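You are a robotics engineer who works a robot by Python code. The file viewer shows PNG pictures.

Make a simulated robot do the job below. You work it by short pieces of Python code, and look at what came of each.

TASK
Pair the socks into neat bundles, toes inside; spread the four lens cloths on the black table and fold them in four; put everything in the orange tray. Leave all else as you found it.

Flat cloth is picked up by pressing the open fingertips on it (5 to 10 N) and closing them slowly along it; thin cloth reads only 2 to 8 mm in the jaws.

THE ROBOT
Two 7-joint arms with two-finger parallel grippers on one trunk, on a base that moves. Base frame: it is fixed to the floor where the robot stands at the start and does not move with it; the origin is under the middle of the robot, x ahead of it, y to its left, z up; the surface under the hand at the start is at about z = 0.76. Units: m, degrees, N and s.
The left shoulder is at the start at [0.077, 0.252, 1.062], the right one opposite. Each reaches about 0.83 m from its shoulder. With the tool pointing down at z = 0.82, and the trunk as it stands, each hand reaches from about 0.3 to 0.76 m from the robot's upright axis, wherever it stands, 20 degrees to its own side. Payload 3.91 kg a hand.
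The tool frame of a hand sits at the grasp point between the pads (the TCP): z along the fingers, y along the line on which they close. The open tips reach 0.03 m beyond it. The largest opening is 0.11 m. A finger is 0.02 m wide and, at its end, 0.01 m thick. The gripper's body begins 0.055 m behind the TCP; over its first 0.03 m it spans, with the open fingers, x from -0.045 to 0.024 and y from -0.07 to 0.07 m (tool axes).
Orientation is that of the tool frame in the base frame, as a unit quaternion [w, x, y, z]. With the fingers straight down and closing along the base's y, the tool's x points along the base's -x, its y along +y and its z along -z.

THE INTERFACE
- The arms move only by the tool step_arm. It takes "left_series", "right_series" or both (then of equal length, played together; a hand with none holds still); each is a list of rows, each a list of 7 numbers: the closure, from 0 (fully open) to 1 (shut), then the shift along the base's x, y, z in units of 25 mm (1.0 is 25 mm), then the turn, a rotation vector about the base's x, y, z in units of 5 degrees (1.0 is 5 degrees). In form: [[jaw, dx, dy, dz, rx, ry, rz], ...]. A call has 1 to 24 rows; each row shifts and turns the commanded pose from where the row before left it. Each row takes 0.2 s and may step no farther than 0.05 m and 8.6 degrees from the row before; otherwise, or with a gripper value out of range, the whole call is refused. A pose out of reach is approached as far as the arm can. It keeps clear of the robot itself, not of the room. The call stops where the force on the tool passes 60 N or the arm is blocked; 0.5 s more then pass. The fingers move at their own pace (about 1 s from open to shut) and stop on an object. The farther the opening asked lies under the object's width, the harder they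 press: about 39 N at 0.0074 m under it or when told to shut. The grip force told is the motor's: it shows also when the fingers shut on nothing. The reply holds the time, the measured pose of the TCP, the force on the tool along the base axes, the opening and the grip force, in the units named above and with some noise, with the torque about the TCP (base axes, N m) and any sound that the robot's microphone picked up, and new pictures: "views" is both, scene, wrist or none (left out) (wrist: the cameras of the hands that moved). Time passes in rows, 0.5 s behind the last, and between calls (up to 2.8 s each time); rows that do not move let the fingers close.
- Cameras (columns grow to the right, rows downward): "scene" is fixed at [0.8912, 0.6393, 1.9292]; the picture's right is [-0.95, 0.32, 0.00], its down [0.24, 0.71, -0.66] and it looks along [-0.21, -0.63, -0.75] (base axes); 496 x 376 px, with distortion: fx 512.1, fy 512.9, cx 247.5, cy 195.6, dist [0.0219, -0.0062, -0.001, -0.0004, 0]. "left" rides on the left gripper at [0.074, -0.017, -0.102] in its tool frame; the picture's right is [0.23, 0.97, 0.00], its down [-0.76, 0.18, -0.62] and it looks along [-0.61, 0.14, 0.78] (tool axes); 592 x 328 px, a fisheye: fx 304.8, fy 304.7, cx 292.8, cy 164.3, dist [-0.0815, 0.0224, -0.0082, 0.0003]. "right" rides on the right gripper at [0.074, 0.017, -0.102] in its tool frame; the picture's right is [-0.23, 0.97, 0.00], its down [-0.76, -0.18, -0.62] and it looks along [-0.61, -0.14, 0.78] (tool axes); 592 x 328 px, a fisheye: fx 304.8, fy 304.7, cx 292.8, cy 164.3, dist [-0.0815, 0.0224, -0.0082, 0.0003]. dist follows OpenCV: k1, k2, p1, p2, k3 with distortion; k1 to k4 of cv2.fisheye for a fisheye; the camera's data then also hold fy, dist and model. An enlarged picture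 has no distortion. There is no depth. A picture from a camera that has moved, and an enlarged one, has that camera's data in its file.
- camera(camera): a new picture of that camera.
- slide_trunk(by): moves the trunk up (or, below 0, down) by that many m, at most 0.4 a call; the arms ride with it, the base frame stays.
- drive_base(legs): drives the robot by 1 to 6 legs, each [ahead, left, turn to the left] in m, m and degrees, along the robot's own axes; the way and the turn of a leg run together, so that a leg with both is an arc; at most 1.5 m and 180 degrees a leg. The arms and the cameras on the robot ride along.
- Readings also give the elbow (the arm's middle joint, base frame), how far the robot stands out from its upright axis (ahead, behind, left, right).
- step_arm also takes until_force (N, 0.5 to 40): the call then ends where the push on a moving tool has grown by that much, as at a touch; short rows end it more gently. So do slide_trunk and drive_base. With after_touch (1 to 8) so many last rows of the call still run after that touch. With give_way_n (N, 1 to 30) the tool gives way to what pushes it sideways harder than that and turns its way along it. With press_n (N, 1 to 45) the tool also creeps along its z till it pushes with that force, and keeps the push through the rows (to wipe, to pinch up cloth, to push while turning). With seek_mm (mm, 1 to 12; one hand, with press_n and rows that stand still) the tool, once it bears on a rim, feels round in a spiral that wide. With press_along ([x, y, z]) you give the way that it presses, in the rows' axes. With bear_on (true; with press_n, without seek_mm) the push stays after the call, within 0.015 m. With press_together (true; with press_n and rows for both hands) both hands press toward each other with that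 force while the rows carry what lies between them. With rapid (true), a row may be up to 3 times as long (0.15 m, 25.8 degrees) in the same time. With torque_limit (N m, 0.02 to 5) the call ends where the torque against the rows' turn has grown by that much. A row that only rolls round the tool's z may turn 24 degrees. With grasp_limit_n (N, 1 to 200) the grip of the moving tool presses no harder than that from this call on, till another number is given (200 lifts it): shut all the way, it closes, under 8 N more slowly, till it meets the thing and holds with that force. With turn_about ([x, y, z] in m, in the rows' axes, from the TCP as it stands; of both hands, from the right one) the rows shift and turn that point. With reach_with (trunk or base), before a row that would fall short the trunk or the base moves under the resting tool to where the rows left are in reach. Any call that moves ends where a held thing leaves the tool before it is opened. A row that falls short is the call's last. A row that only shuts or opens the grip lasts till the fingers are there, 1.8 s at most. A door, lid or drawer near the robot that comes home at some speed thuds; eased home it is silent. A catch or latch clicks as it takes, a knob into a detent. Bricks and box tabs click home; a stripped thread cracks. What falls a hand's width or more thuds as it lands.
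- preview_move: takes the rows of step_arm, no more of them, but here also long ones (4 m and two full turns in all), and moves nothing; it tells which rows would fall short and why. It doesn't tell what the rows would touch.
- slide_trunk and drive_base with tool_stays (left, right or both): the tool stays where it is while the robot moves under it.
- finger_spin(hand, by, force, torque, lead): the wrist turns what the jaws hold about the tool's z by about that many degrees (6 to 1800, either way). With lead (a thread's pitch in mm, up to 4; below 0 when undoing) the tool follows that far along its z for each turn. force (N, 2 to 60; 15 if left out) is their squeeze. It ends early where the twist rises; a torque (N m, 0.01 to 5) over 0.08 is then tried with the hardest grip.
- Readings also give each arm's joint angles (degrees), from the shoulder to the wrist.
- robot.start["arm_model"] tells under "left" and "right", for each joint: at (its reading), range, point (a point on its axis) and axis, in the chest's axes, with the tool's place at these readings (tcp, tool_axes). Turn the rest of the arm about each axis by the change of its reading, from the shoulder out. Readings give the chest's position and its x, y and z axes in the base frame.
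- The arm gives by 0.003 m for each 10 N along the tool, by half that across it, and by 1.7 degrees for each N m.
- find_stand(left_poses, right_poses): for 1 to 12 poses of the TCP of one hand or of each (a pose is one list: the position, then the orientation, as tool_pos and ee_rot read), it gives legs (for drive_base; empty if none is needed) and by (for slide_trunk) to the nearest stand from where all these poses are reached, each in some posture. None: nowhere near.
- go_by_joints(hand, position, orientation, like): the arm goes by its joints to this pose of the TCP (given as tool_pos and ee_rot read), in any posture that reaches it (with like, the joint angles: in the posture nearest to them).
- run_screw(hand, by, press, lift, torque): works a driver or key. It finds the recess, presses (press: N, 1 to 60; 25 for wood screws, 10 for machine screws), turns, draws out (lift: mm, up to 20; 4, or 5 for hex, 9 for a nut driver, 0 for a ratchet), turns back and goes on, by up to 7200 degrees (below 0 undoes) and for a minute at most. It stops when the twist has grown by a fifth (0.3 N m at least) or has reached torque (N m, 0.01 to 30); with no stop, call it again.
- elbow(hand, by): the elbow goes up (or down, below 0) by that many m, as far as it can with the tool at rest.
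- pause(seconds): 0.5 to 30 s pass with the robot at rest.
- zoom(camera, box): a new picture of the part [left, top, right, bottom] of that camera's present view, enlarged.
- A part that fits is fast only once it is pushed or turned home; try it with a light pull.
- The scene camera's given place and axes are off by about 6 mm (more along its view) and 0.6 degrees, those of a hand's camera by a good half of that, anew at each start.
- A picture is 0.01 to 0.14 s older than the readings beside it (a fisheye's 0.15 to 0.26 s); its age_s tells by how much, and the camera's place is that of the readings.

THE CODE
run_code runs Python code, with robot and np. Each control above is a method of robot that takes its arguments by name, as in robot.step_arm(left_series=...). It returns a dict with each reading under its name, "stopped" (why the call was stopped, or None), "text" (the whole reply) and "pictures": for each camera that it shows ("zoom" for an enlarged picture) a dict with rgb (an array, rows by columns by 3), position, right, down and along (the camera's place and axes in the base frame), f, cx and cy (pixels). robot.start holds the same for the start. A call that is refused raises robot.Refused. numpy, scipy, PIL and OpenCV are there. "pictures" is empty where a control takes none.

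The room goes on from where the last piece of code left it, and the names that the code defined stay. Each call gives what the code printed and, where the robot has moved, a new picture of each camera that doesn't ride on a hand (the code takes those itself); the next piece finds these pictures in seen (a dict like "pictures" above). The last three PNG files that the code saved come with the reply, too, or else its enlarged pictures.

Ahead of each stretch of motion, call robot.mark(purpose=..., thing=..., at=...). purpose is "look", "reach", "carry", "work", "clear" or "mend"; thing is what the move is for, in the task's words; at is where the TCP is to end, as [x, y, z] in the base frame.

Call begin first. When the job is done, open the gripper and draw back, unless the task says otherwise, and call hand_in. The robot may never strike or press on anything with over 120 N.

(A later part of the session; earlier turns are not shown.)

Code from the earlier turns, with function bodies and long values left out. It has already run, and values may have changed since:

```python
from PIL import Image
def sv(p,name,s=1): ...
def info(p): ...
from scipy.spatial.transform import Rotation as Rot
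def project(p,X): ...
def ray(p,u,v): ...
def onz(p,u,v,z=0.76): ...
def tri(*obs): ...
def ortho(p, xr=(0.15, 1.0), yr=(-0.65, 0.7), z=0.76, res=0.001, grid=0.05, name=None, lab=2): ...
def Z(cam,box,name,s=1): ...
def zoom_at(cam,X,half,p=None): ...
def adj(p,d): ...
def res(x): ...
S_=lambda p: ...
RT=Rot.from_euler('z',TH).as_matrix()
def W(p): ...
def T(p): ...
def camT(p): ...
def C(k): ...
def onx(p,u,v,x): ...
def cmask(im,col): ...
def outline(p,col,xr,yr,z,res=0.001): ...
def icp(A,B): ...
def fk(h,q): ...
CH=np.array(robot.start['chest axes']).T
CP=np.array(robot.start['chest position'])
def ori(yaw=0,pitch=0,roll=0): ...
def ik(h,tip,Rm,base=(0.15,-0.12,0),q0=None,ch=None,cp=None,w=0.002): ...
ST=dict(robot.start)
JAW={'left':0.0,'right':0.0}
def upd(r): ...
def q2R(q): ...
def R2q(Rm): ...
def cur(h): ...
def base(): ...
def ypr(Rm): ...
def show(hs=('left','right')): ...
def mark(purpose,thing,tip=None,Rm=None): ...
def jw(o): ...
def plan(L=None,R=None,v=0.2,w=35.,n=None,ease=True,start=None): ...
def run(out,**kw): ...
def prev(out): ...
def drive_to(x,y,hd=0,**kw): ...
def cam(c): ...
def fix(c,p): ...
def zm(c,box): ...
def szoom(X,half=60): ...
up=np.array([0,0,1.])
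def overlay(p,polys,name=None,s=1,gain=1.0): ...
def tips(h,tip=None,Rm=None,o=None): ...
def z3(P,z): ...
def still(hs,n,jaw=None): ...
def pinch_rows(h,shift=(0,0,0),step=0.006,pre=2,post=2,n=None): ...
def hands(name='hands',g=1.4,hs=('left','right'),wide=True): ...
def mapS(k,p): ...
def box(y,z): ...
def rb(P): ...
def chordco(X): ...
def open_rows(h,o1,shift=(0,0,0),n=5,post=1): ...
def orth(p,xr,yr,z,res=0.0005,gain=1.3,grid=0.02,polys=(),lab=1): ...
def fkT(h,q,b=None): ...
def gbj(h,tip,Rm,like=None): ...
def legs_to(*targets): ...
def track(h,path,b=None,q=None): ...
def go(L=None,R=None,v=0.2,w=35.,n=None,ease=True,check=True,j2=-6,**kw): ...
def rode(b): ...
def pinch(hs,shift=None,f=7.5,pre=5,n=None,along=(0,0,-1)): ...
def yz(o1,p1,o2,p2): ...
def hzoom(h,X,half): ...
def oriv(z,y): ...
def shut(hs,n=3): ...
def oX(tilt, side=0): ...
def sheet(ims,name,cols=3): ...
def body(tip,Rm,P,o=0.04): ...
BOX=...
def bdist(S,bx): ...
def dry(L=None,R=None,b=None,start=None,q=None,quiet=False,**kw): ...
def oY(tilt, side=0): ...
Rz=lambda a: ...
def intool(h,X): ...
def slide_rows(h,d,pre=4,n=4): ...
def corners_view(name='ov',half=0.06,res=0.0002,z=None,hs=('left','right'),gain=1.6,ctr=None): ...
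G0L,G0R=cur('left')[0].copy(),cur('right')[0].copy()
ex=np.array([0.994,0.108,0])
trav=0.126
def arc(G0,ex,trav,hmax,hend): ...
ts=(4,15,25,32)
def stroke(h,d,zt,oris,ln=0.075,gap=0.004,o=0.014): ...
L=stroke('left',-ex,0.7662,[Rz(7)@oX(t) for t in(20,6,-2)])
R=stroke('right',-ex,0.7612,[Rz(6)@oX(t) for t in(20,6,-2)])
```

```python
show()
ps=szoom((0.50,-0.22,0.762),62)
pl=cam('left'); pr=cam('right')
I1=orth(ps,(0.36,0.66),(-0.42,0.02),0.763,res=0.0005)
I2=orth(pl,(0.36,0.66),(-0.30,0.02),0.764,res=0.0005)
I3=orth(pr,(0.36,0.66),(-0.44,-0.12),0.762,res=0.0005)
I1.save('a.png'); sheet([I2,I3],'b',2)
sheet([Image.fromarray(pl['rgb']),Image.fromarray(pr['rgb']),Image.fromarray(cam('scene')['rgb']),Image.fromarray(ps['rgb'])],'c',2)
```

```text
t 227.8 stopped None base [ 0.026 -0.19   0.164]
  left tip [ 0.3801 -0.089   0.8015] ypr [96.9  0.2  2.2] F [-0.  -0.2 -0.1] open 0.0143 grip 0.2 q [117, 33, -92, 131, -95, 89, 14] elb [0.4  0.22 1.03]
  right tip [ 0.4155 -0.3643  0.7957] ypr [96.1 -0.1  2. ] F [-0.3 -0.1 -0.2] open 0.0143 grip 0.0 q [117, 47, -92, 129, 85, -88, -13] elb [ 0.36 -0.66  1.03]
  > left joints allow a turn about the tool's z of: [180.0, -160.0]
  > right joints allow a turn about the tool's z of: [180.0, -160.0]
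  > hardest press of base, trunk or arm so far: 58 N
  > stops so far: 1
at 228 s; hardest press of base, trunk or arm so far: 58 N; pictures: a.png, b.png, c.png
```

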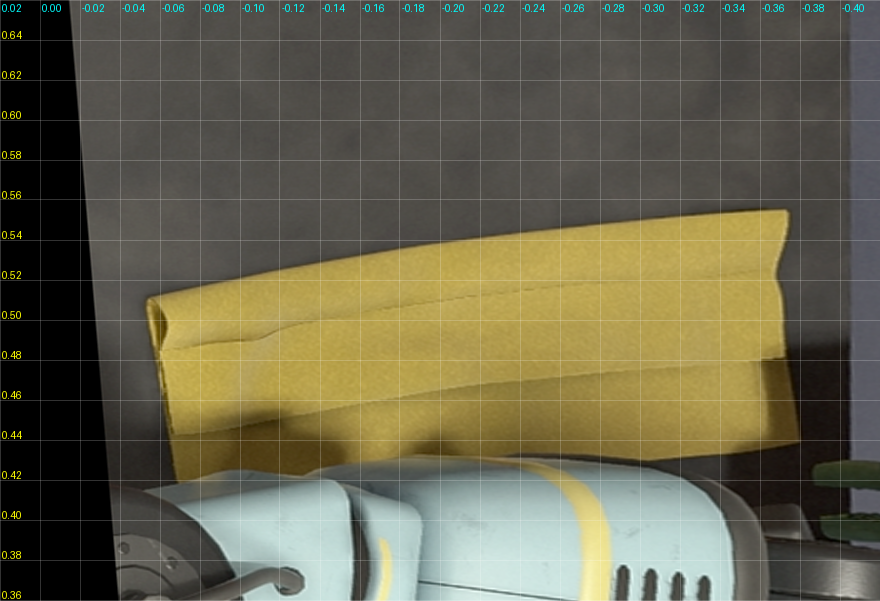

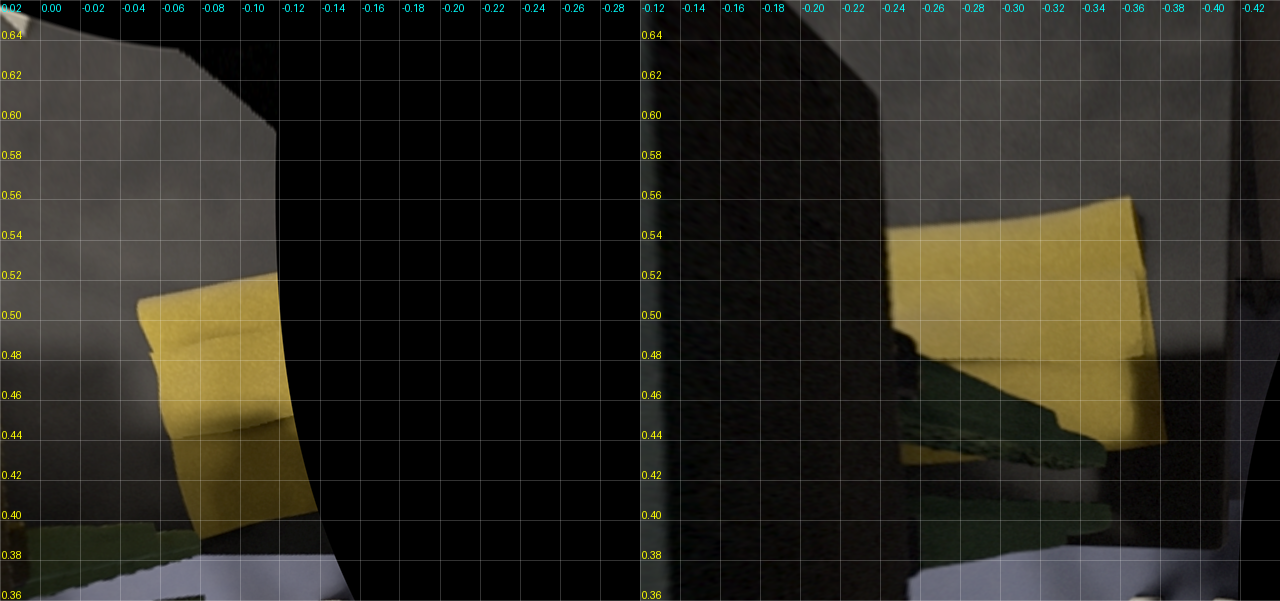

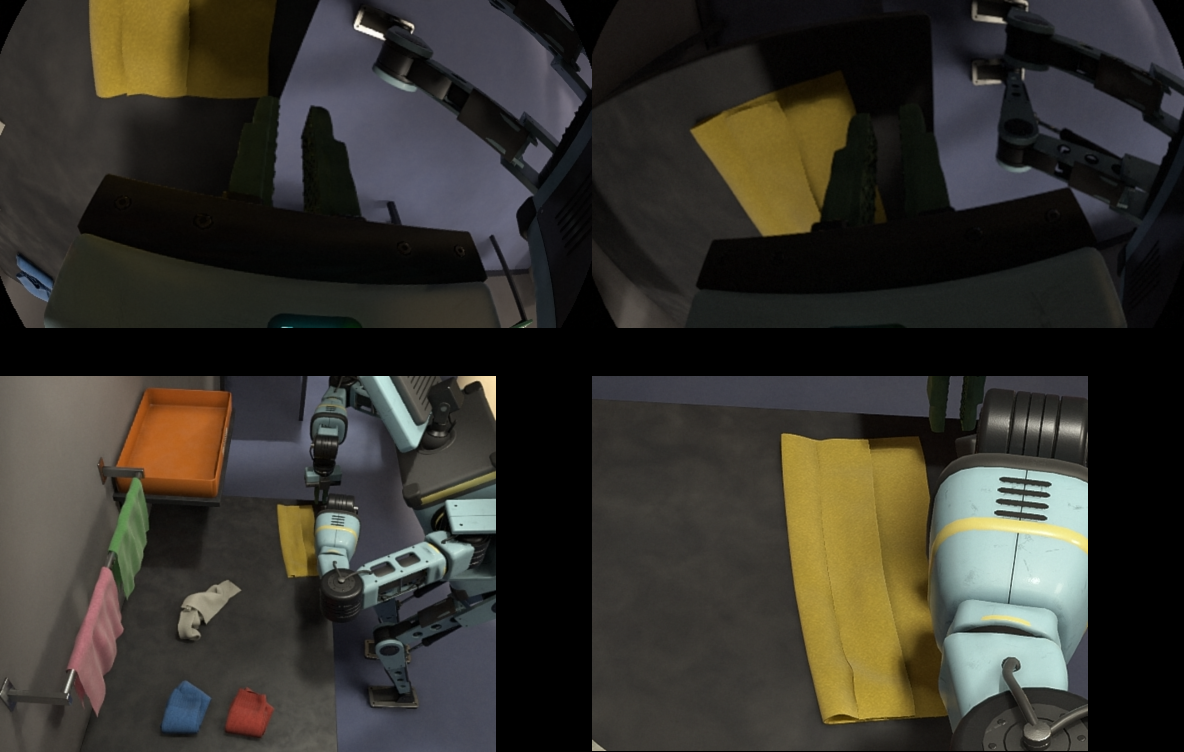

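```python
a=szoom((0.46,-0.065,0.765),22)
b=hzoom('left',(0.47,-0.07,0.765),55)
c=hzoom('right',(0.50,-0.37,0.765),60)
d=szoom((0.50,-0.36,0.765),22)
def br(p,g=1.5): return Image.fromarray((255*(p['rgb']/255.)**(1/g)).astype(np.uint8))
sheet([br(a),br(b),br(c),br(d)],'a',2)
print(a['rgb'].shape,b['rgb'].shape)
print({k:v for k,v in ST.items() if 'torque' in k})
```

```text
(375, 496, 3) (592, 592, 3)
{'left_wrist_torque': [0.03, 0.0, -0.01], 'right_wrist_torque': [0.01, -0.06, -0.01]}
at 228 s; hardest press of base, trunk or arm so far: 58 N; pictures: a.png
```

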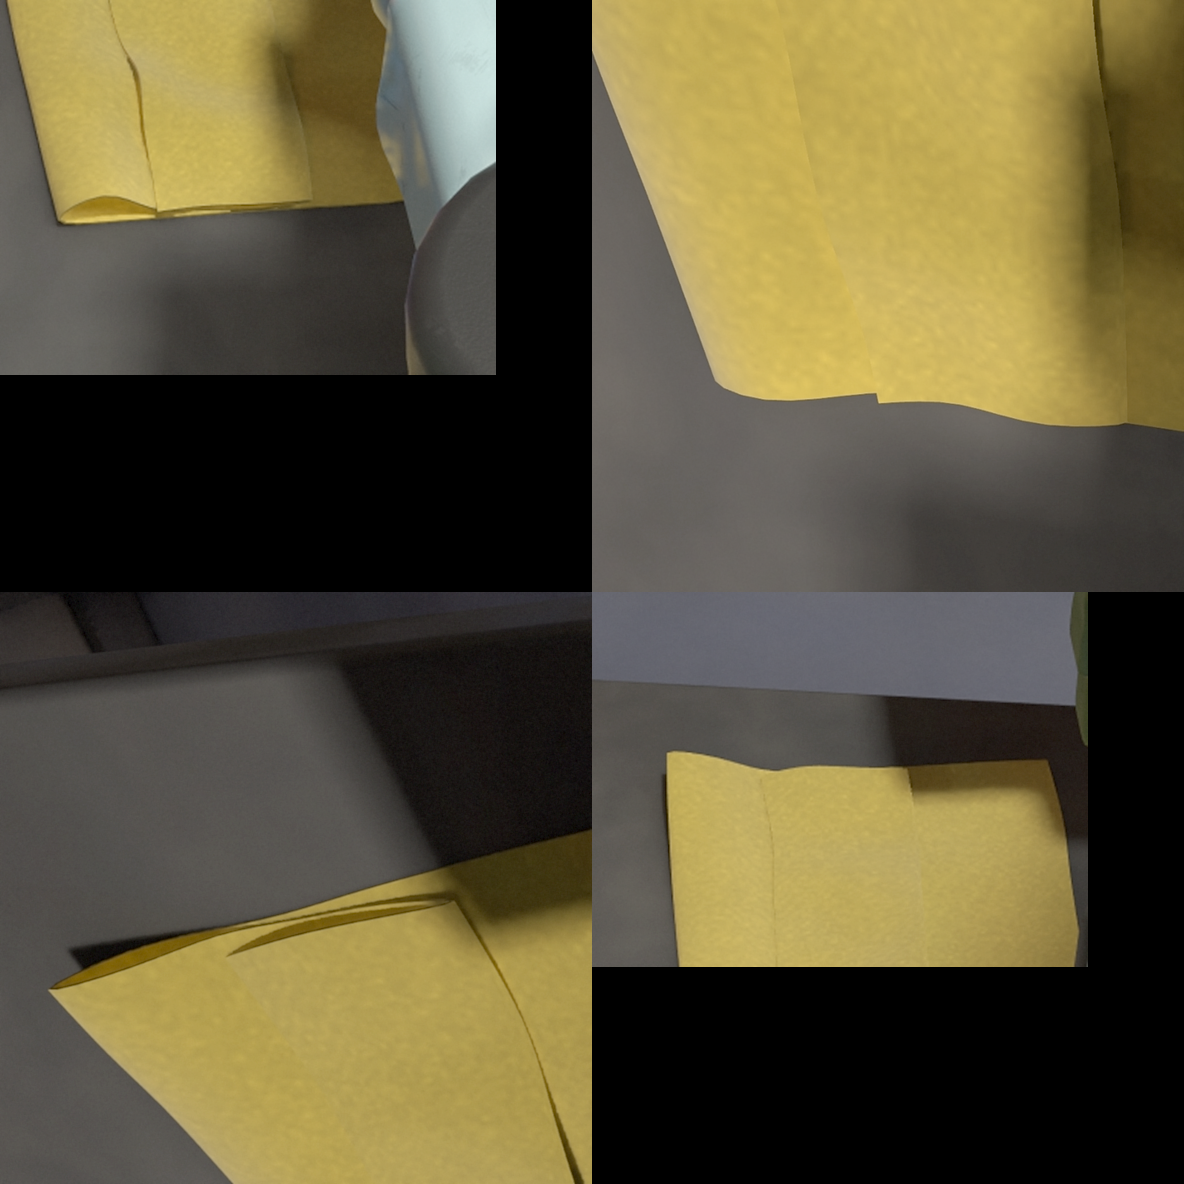

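```python
RL=Rz(8)@oX(0); RR=Rz(8)@oX(0)
PL=np.array([0.512,-0.116,0.777]); PR=np.array([0.539,-0.306,0.773])
L=[((0.45,-0.10,0.805),RL,0.0),(PL+[-0.006,0,0.008],RL),(PL,RL)]
R=[((0.48,-0.335,0.80),RR,0.0),(PR+[-0.006,0,0.008],RR),(PR,RR)]
s=dry(L,R)
s2=dry([((0.405,-0.116,0.767),oX(0))],[((0.405,-0.308,0.762),oX(0))],**s)
```

```text
left n 6 err 0.0002 min [115, 25, -93, 102, -97, 86, -5] max [118, 33, -92, 130, -95, 89, 14] elb [0.41 0.18 1.02] {}
right n 6 err 0.0002 min [115, 30, -93, 99, 83, -88, -28] max [117, 47, -92, 129, 85, -85, -14] elb [ 0.4  -0.58  1.02] {}
   hand-hand 0.043
left n 6 err 0.0001 min [114, 25, -96, 102, -102, 86, -5] max [115, 28, -93, 123, -97, 86, 6] elb [0.41 0.19 1.01] {}
right n 6 err 0.0002 min [112, 30, -95, 99, 77, -86, -28] max [115, 36, -93, 127, 83, -85, 2] elb [ 0.39 -0.61  1.01] {}
   hand-hand 0.043
at 228 s; hardest press of base, trunk or arm so far: 58 N; pictures: none, as the robot has not moved
```

```python
mark('mend','yellow lens cloth',PL,RL)
go(L,R,v=0.15); show()
pl=cam('left'); pr=cam('right')
def foot(h,z=None):
    p,Rm=cur(h); o=ST[h+'_opening']; out=[]
    for s in(-1,1):
        q=[p+Rm[:,0]*a+Rm[:,1]*s*(o/2+b) for a,b in((-.01,0),(.01,0),(.01,.01),(-.01,.01),(-.01,0))]
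        out.append((np.array(q),(255,0,0,255)))
    return out
I2=orth(pl,(0.44,0.58),(-0.20,-0.03),0.765,res=0.00025,polys=foot('left'),grid=0.01,lab=2)
I3=orth(pr,(0.46,0.60),(-0.39,-0.22),0.762,res=0.00025,polys=foot('right'),grid=0.01,lab=2)
sheet([I2,I3,br(pl,1.2),br(pr,1.2)],'a',2)
```

```text
t 229.7 stopped None base [ 0.026 -0.19   0.164]
  left tip [ 0.5118 -0.1158  0.7765] ypr [98.2  0.2  0.1] F [-0.3 -0.   0.2] open 0.0 grip 30.1 q [116, 25, -93, 102, -97, 86, -4] elb [0.42 0.18 1.02]
  right tip [ 0.5384 -0.3056  0.7739] ypr [97.7 -0.2  0.3] F [ 0.  -0.3 -0.1] open 0.0 grip 30.2 q [116, 30, -93, 100, 84, -85, -27] elb [ 0.41 -0.58  1.03]
  > left joints allow a turn about the tool's z of: [160.0, -180.0]
  > right joints allow a turn about the tool's z of: [200.0, -140.0]
  > hardest press of base, trunk or arm so far: 58 N
  > stops so far: 1
at 230 s; hardest press of base, trunk or arm so far: 58 N; pictures: scene, a.png
```

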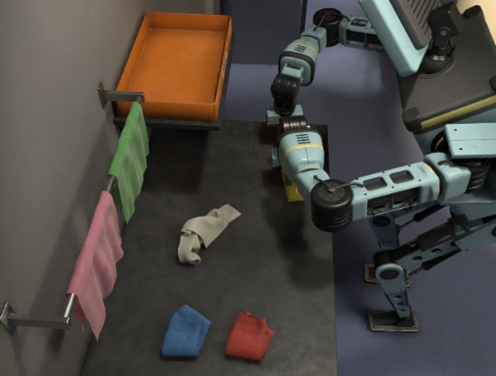

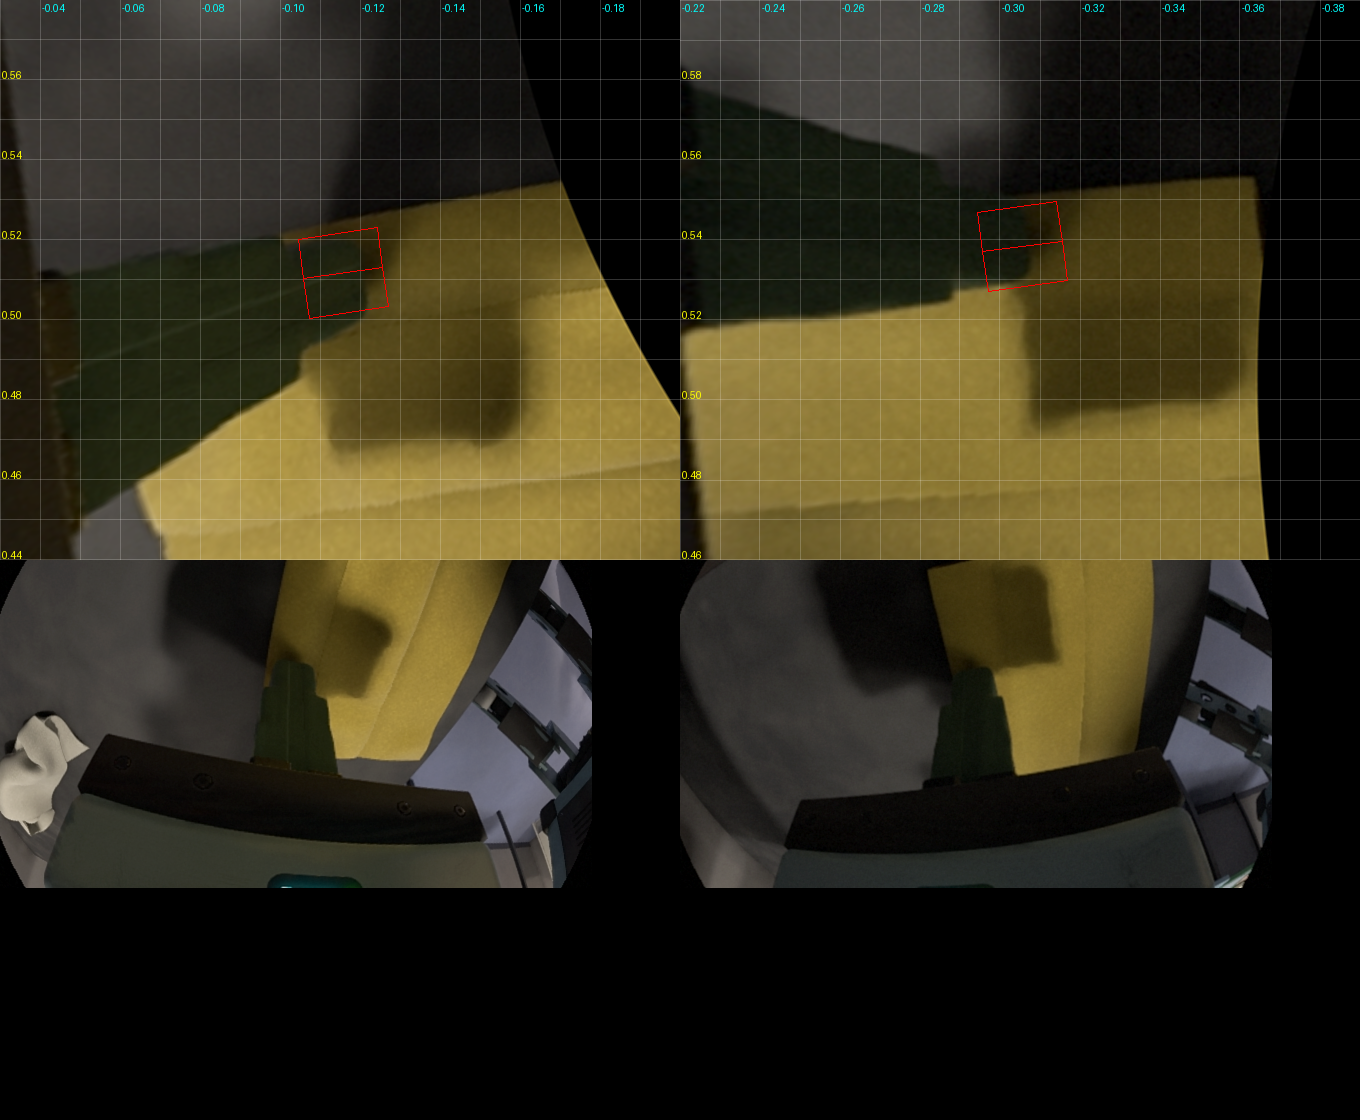

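```python
mark('mend','yellow lens cloth',(0.403,-0.116,0.767),oX(0))
go([((0.514,-0.116,0.7685),RL)],[((0.540,-0.306,0.7635),RR)],n=2)
def pslide(tg,f=4,pre=3,v=0.09,w=20.,post=1,**kw):
    """slide pressed fingertips: tg {hand:[(xy,Rm|None),...]}"""
    Wp={h:[(np.r_[np.asarray(a[0])[:2],cur(h)[0][2]],)+tuple(a[1:]) for a in x] for h,x in tg.items()}
    out,path=plan(Wp.get('left'),Wp.get('right'),v=v,w=w)
    for h in out:
        Q,E,PP=track(h,path[h]); assert Q[:,1].min()>-6
        out[h]=np.r_[[[JAW[h],0,0,0,0,0,0]]*pre,out[h],[[out[h][-1,0],0,0,0,0,0,0]]*post] if post else np.r_[[[JAW[h],0,0,0,0,0,0]]*pre,out[h]]
    t=prev(out)
    if t.strip()!='every row is in reach': raise RuntimeError(t)
    return run(out,press_n=f,press_along=[0,0,-1],**kw)
pslide({'left':[((0.403,-0.116),oX(0))],'right':[((0.404,-0.3078),oX(0))]},f=4)
show()
pl=cam('left'); pr=cam('right'); ps=szoom((0.42,-0.21,0.74),70)
sheet([br(pl,1.6),br(pr,1.6),br(ps,1.3)],'a',2)
```

```text
t 233.5 stopped None base [ 0.026 -0.19   0.164]
  left tip [ 0.4032 -0.1168  0.7647] ypr [89.9 -0.  -0.3] F [ 1.1 -0.2  4.9] open 0.0 grip 30.3 q [114, 28, -95, 124, -102, 87, 7] elb [0.41 0.19 1.01]
  right tip [ 0.4051 -0.3076  0.7614] ypr [90.3  0.3 -0.2] F [ 1.  -0.5  4.8] open 0.0 grip 29.9 q [112, 36, -94, 128, 76, -87, 2] elb [ 0.39 -0.62  1.  ]
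  > left joints allow a turn about the tool's z of: [180.0, -170.0]
  > right joints allow a turn about the tool's z of: [180.0, -170.0]
  > hardest press of base, trunk or arm so far: 58 N
  > stops so far: 1
at 235 s; hardest press of base, trunk or arm so far: 58 N; pictures: scene, a.png
```

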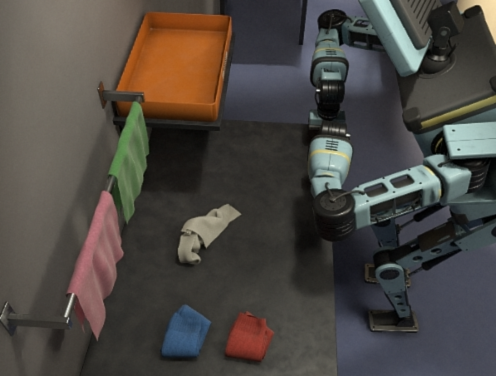

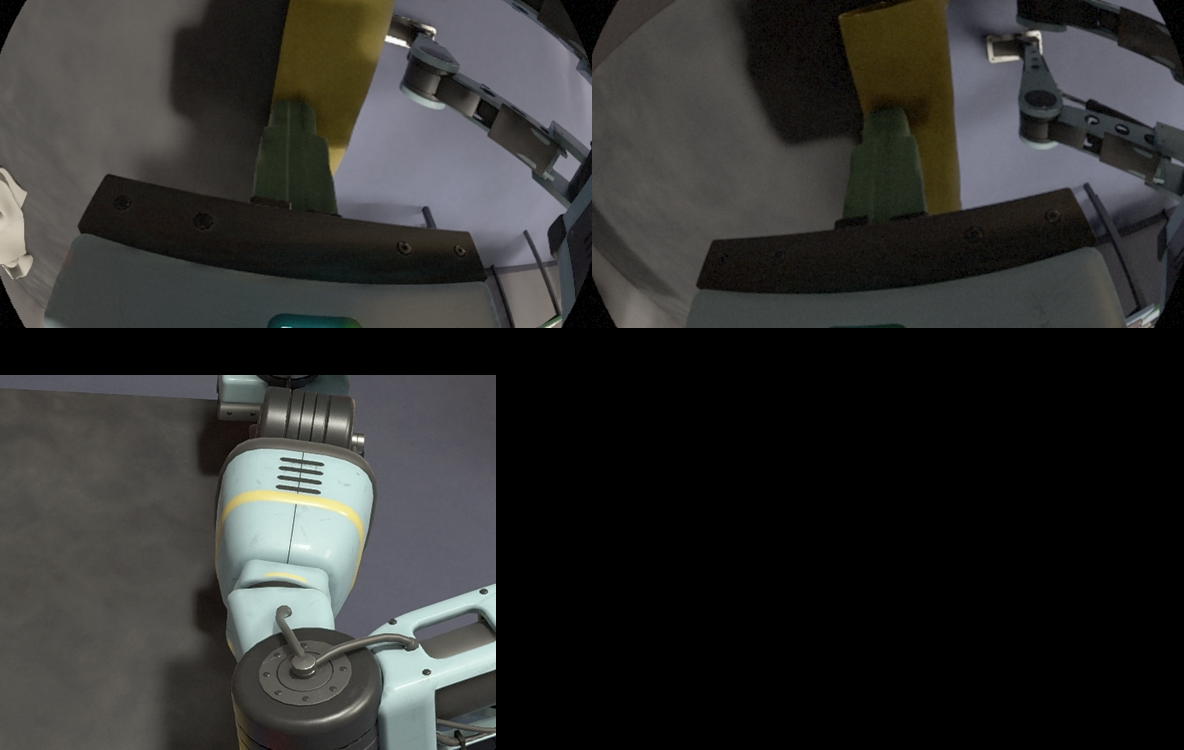

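```python
a=zm('left',[250,0,430,180]); b=zm('right',[230,0,410,180])
sheet([br(a,2.2),br(b,2.2)],'a',2)
I2=orth(cam('left'),(0.32,0.46),(-0.25,-0.03),0.765,res=0.0003,polys=foot('left'),grid=0.01,lab=2,gain=2)
I3=orth(cam('right'),(0.32,0.46),(-0.42,-0.20),0.762,res=0.0003,polys=foot('right'),grid=0.01,lab=2,gain=2)
sheet([I2,I3],'b',2)
```

```text
at 235 s; hardest press of base, trunk or arm so far: 58 N; pictures: a.png, b.png
```

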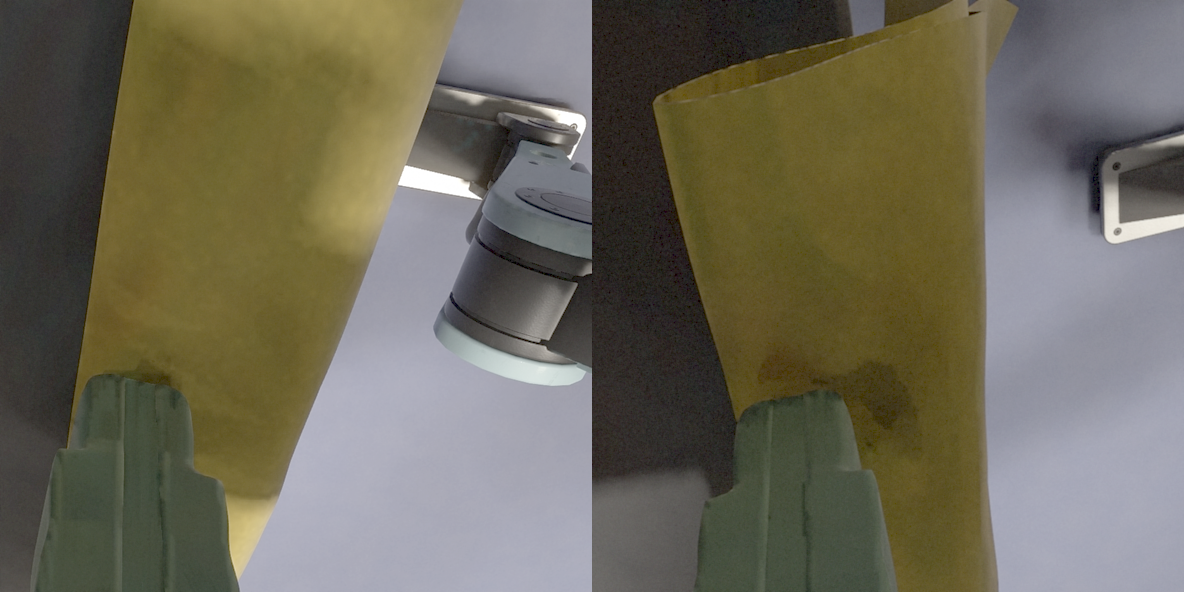

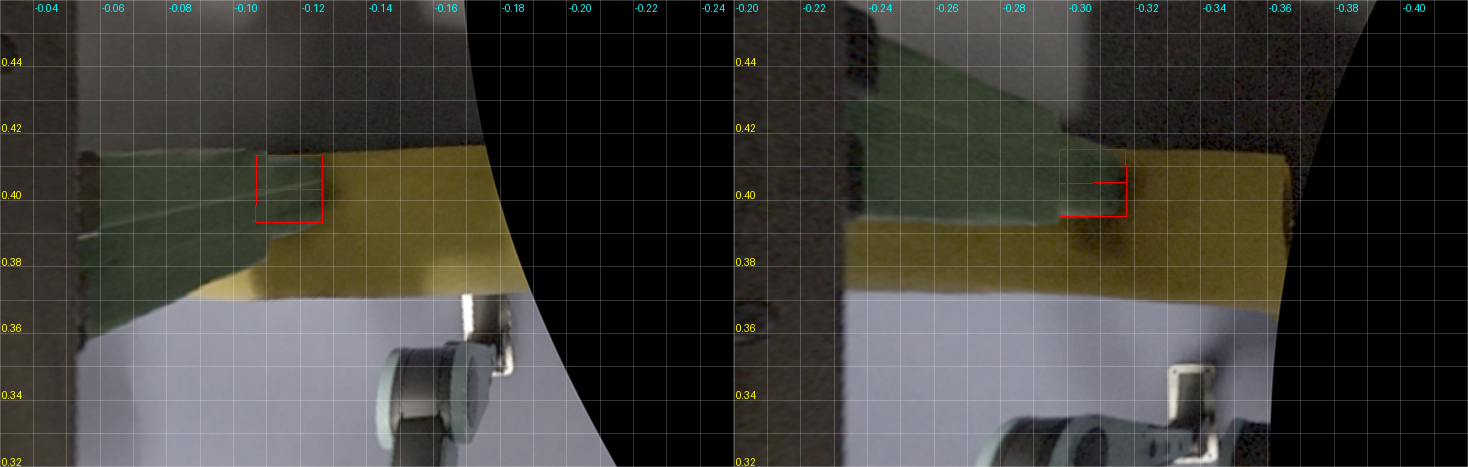

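```python
mark('mend','yellow lens cloth',(0.53,-0.116,0.767),oX(0))
pslide({'left':[((0.53,-0.1168),oX(0))],'right':[((0.532,-0.3076),oX(0))]},f=4,pre=1)
show(); print(ST['text'])
pl=cam('left'); pr=cam('right'); ps=szoom((0.47,-0.21,0.76),70)
sheet([br(pl,1.6),br(pr,1.6),br(ps,1.3)],'a',2)
```

```text
t 238.2 stopped None base [ 0.026 -0.19   0.164]
  left tip [ 0.5294 -0.1162  0.7657] ypr [89.9  0.1  0.1] F [-0.8 -0.1  3.4] open 0.0 grip 30.2 q [114, 24, -92, 98, -98, 86, -16] elb [0.42 0.17 1.01]
  right tip [ 0.5307 -0.3072  0.7616] ypr [89.7 -0.1  0.3] F [-0.7 -0.3  2.5] open 0.0 grip 30.7 q [112, 31, -90, 101, 81, -86, -19] elb [ 0.4  -0.59  1.01]
  > left joints allow a turn about the tool's z of: [150.0, -190.0]
  > right joints allow a turn about the tool's z of: [190.0, -150.0]
  > hardest press of base, trunk or arm so far: 58 N
  > stops so far: 1
time: 238.2
left_tool_pos: [0.4388, -0.3182, 0.7957]
left_ee_rot: [0.0, -0.547, 0.837, 0.001]
left_wrist_force: [-0.8, 0.2, 3.4]
left_wrist_torque: [0.0, 0.03, 0.0]
left_opening: 0.0
left_grasp_force: 30.2
left_joint angles: [114.4, 24.1, -92.4, 98.0, -97.9, 85.6, -15.8]
left_elbow: [0.452, -0.012, 1.0139]
right_tool_pos: [0.3638, -0.4938, 0.7916]
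right_ee_rot: [-0.002, -0.546, 0.838, 0.002]
right_wrist_force: [-0.8, 0.0, 2.5]
right_wrist_torque: [0.05, 0.01, 0.01]
right_opening: 0.0
right_grasp_force: 30.7
right_joint angles: [112.4, 30.8, -90.5, 101.2, 80.8, -86.3, -18.8]
right_elbow: [0.1359, -0.7002, 1.007]
left joints allow a turn about the tool's z of: [150.0, -190.0]
right joints allow a turn about the tool's z of: [190.0, -150.0]
trunk travel left (down, up): [-0.322, 0.192]
robot x, y, heading: [-0.052, -0.1849, -23.4]
stands out: [0.56, 0.31, 0.42, 0.46]
chest position: [0.0056, -0.2111, 1.07]
chest axes: [[0.7748, -0.3356, -0.5358], [0.3975, 0.9176, 0.0], [0.4917, -0.213, 0.8443]]
hardest press of base, trunk or arm so far: 58 N
stops so far: 1
at 238 s; hardest press of base, trunk or arm so far: 58 N; pictures: scene, a.png
```

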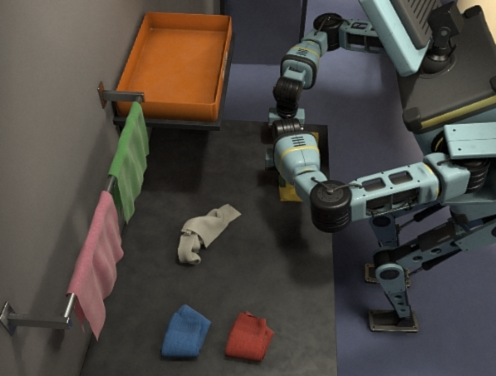

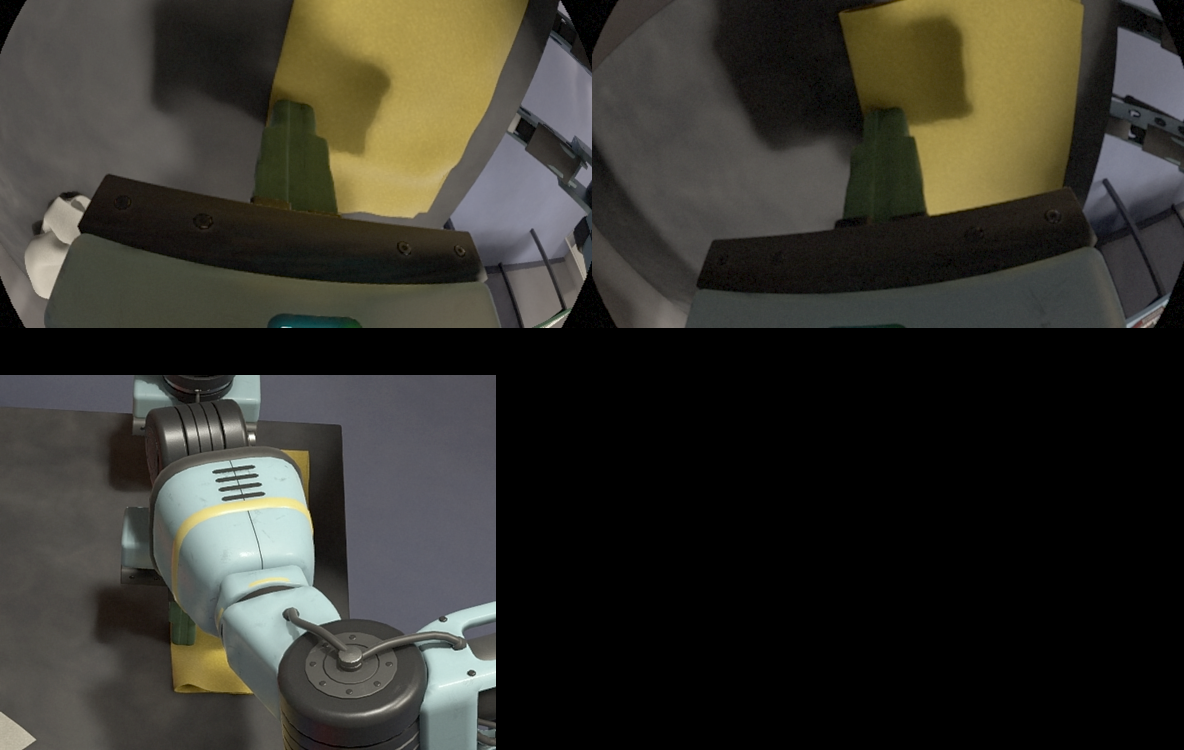

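```python
I1=orth(ps,(0.38,0.58),(-0.42,-0.02),0.763,res=0.0005)
I2=orth(pl,(0.38,0.58),(-0.22,-0.02),0.765,res=0.0005,polys=foot('left'),gain=1.6)
I3=orth(pr,(0.38,0.58),(-0.42,-0.22),0.761,res=0.0005,polys=foot('right'),gain=1.6)
J=Image.new('RGB',(800,800)); J.paste(I1,(0,0)); J.paste(I2,(0,400)); J.paste(I3,(400,400)); J.save('a.png')
print(BOX)
print(robot.start['text'][:1500])
```

```text
{'shelf': ((0.7, -0.467, 1.044), (0.98, -0.033, 1.121)), 'wall': ((0.98, -2, 0), (2, 2, 3)), 'table': ((0.385, -0.4, 0.7), (0.98, 0.58, 0.762)), 'rail': ((0.875, 0.0, 1.15), (0.98, 0.57, 1.175))}
time: 0.0
left_tool_pos: [0.4587, 0.0308, 1.27]
left_ee_rot: [0.004, -0.001, 1.0, -0.005]
left_wrist_force: [0.0, 0.0, 0.0]
left_wrist_torque: [0.0, 0.0, 0.0]
left_opening: 0.1099
left_grasp_force: 0.1
left_joint angles: [169.9, 5.3, -92.9, 56.5, -48.8, 115.1, -120.2]
left_elbow: [0.3029, 0.2531, 1.3091]
right_tool_pos: [0.3778, -0.3377, 1.2471]
right_ee_rot: [0.001, 0.003, 1.0, 0.001]
right_wrist_force: [0.0, 0.0, 0.0]
right_wrist_torque: [0.0, 0.0, 0.0]
right_opening: 0.1099
right_grasp_force: 0.1
right_joint angles: [25.5, 135.7, 41.2, 92.0, 140.4, -109.9, 32.2]
right_elbow: [0.1291, -0.47, 1.3101]
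trunk travel left (down, up): [-0.325, 0.189]
robot x, y, heading: [-0.001, 0.0014, -0.0]
stands out: [0.51, 0.31, 0.32, 0.55]
chest position: [0.0601, -0.0, 1.0731]
chest axes: [[0.8459, 0.0, -0.5334], [0.0, 1.0, 0.0], [0.5334, 0.0, 0.8459]]
at 238 s; hardest press of base, trunk or arm so far: 58 N; pictures: a.png
```

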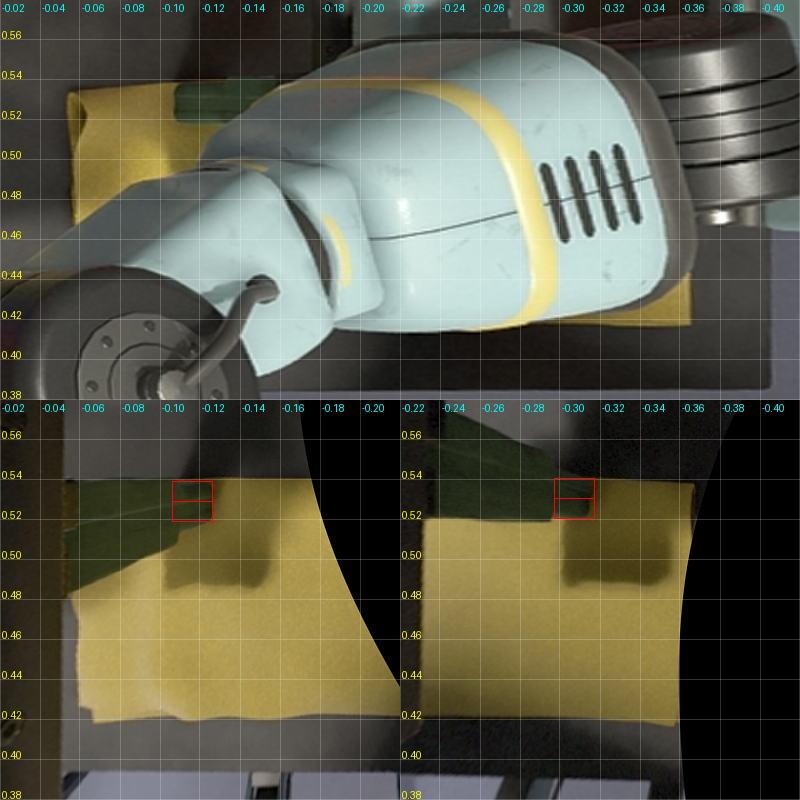

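```python
def pose(tip,Rm): return [float(a) for a in np.r_[W(np.asarray(tip,float)-0.03*Rm[:,2]),R2q(RT@Rm)]]
def fs(h,ps_):
    r=robot.find_stand(**{h+'_poses':[pose(*p) for p in ps_]}); return r['text'].replace('\n',' | ')[:300]
for tilt in (0,20,35,50):
    for nm,Rm in (('oX',oX(tilt)),('y180',Rot.from_euler('y',-tilt,degrees=True).as_matrix()@ori(180))):
        for x in (0.78,0.90):
            print(tilt,nm,x,fs('right',[((x,-0.3,1.26),Rm),((x,-0.3,1.07),Rm)]))
print(CH,CP)
```

```text
0 oX 0.78 legs: [[0.3, 0.15, 0.0]] | by: 0.1
0 oX 0.9 legs: [[0.3, 0.15, 0.0], [0.0, 0.0, 30.0]] | by: 0.1
0 y180 0.78 legs: [[0.3, 0.15, 0.0]] | by: 0.1
0 y180 0.9 legs: [[0.3, 0.15, 0.0], [0.0, 0.0, 30.0]] | by: 0.1
20 oX 0.78 legs: [[0.225, 0.15, 0.0]] | by: 0.1
20 oX 0.9 legs: [[0.375, 0.15, 0.0]] | by: 0.1
20 y180 0.78 legs: [[0.225, 0.15, 0.0]] | by: 0.1
20 y180 0.9 legs: [[0.375, 0.15, 0.0]] | by: 0.1
35 oX 0.78 legs: [[0.15, 0.075, 0.0]] | by: 0.1
35 oX 0.9 legs: [[0.3, 0.15, 0.0]] | by: 0.1
35 y180 0.78 legs: [[0.15, 0.075, 0.0]] | by: 0.1
35 y180 0.9 legs: [[0.3, 0.15, 0.0]] | by: 0.1
50 oX 0.78 legs: [[0.075, 0.075, 0.0]] | by: 0.1
50 oX 0.9 legs: [[0.225, 0.15, 0.0]] | by: 0.1
50 y180 0.78 legs: [[0.075, 0.075, 0.0]] | by: 0.1
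50 y180 0.9 legs: [[0.225, 0.15, 0.0]] | by: 0.1
[[ 0.8459  0.      0.5334]
 [ 0.      1.      0.    ]
 [-0.5334  0.      0.8459]] [ 0.0601 -0.      1.0731]
at 238 s; hardest press of base, trunk or arm so far: 58 N; pictures: scene
```

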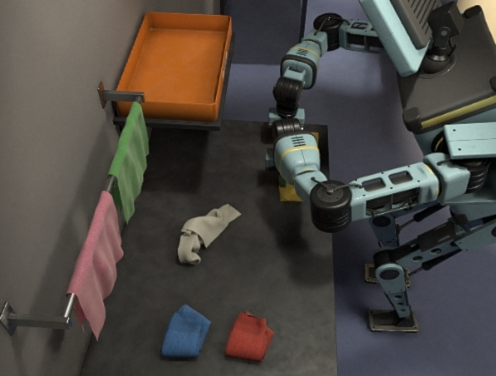

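```python
ps=szoom((0.73,0.09,0.77),50)
I1=orth(ps,(0.60,0.86),(-0.08,0.26),0.766,res=0.0004,gain=1.0)
p2=hzoom('left',(0.72,0.09,0.77),60)
sheet([I1,br(ps,0.9),br(p2,0.9)],'a',2)
```

```text
at 238 s; hardest press of base, trunk or arm so far: 58 N; pictures: a.png
```

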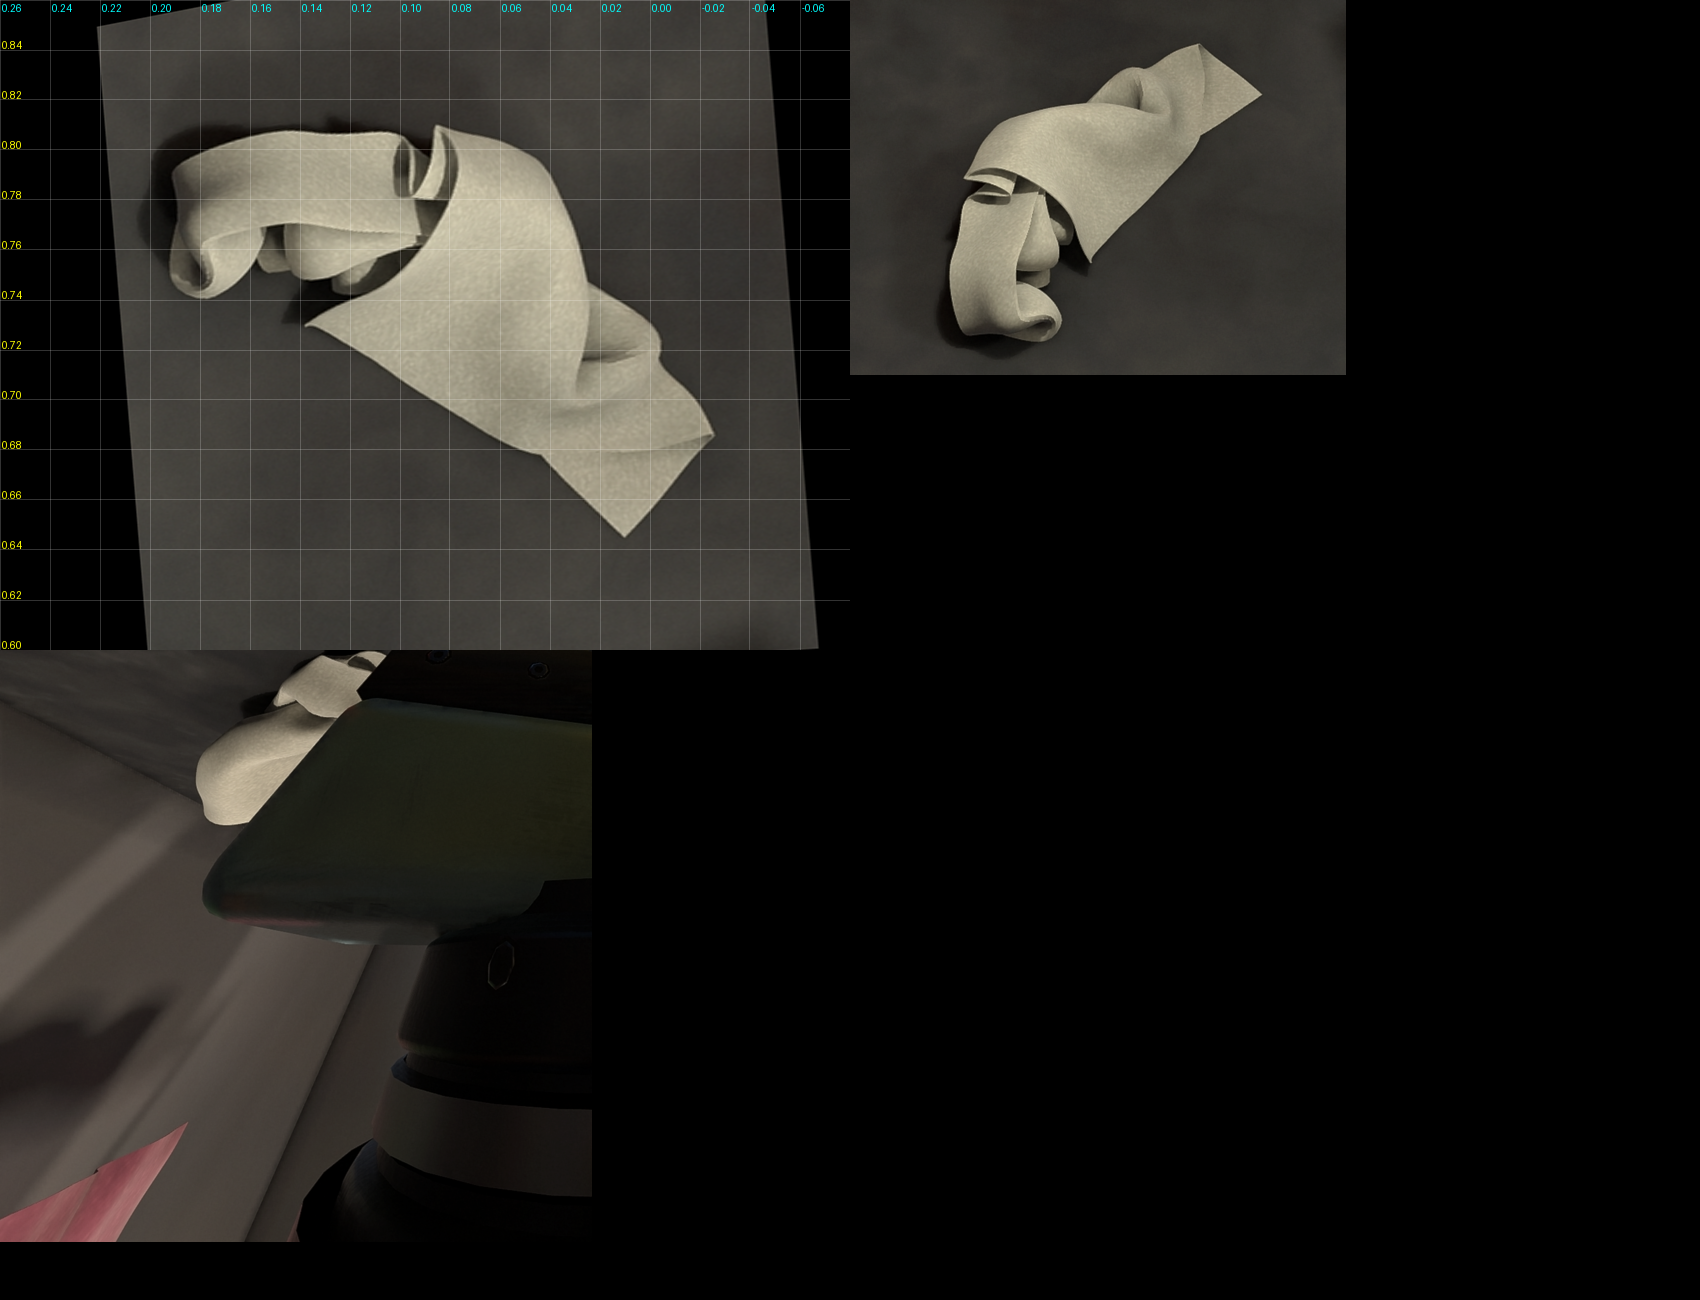

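```python
pL=cur('left')[0]; pR=cur('right')[0]
L=[(pL+[0,0.002,0.02],None,None),((0.52,-0.04,0.85),oX(0),0.02),((0.50,0.10,0.90),ori(70),0.048),((0.50,0.12,0.905),ori(65),0.048)]
R=[(pR+[0,0.0,0.02],None,None),((0.51,-0.275,0.805),ori(55),0.02),((0.484,-0.218,0.80),ori(5),0.048),((0.480,-0.210,0.785),ori(0),0.048)]
s=dry(L,R,v=0.2,w=60)
s2=dry(R=[((0.48,-0.21,0.762),ori(0))],**s)
s3=dry(R=[((0.49,-0.208,0.85),ori(0)),((0.56,-0.19,0.935),ori(0)),((0.615,-0.18,0.935),ori(0)),((0.62,-0.24,0.885),ori(0,0,10)),((0.62,-0.32,0.81),ori(0,0,28)),((0.62,-0.365,0.772),ori(0,0,35))],**s2)
```

```text
left n 14 err 0.0002 min [114, 24, -93, 97, -98, 85, -63] max [126, 61, -83, 113, -85, 98, -16] elb [0.29 0.34 1.08] {}
right n 14 err 0.0002 min [111, 18, -91, 100, 79, -93, -19] max [115, 31, -86, 104, 84, -86, 85] elb [ 0.42 -0.51  1.  ] {}
   hand-hand 0.042
right n 3 err 0.0001 min [109, 18, -89, 102, 77, -92, 85] max [111, 18, -87, 103, 79, -90, 85] elb [ 0.42 -0.51  0.99] {}
   hand-hand 0.174
right n 15 err 0.0001 min [96, 4, -89, 63, 77, -103, 30] max [126, 41, -66, 103, 100, -73, 85] elb [ 0.35 -0.64  0.95] {'shelf': 0.02}
   hand-hand 0.151
at 238 s; hardest press of base, trunk or arm so far: 58 N; pictures: none, as the robot has not moved
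```

```python
mark('reach','yellow lens cloth',(0.48,-0.21,0.785),ori(0))
go(L,R,v=0.2,w=60); show()
pr=cam('right'); ps=szoom((0.48,-0.21,0.76),62)
I1=orth(ps,(0.38,0.58),(-0.42,-0.02),0.763,res=0.0005,polys=foot('right'))
I3=orth(pr,(0.38,0.58),(-0.42,-0.02),0.761,res=0.0005,polys=foot('right'),gain=1.6)
sheet([I1,I3,br(pr)],'a',2)
```

```text
t 241.4 stopped None base [ 0.026 -0.19   0.164]
  left tip [0.4995 0.1197 0.9036] ypr [65.  -0.2  0.1] F [ 0.2 -0.1  0.1] open 0.0483 grip 0.0 q [125, 62, -82, 113, -85, 99, -63] elb [0.29 0.34 1.07]
  right tip [ 0.4802 -0.2105  0.7836] ypr [-0.1 -0.3 -0.3] F [0.3 0.1 0.2] open 0.0483 grip 0.1 q [110, 17, -86, 103, 79, -93, 86] elb [ 0.43 -0.51  0.99]
  > left joints allow a turn about the tool's z of: [110.0, -230.0]
  > right joints allow a turn about the tool's z of: [90.0, -250.0]
  > hardest press of base, trunk or arm so far: 58 N
  > stops so far: 1
at 241 s; hardest press of base, trunk or arm so far: 58 N; pictures: scene, a.png
```

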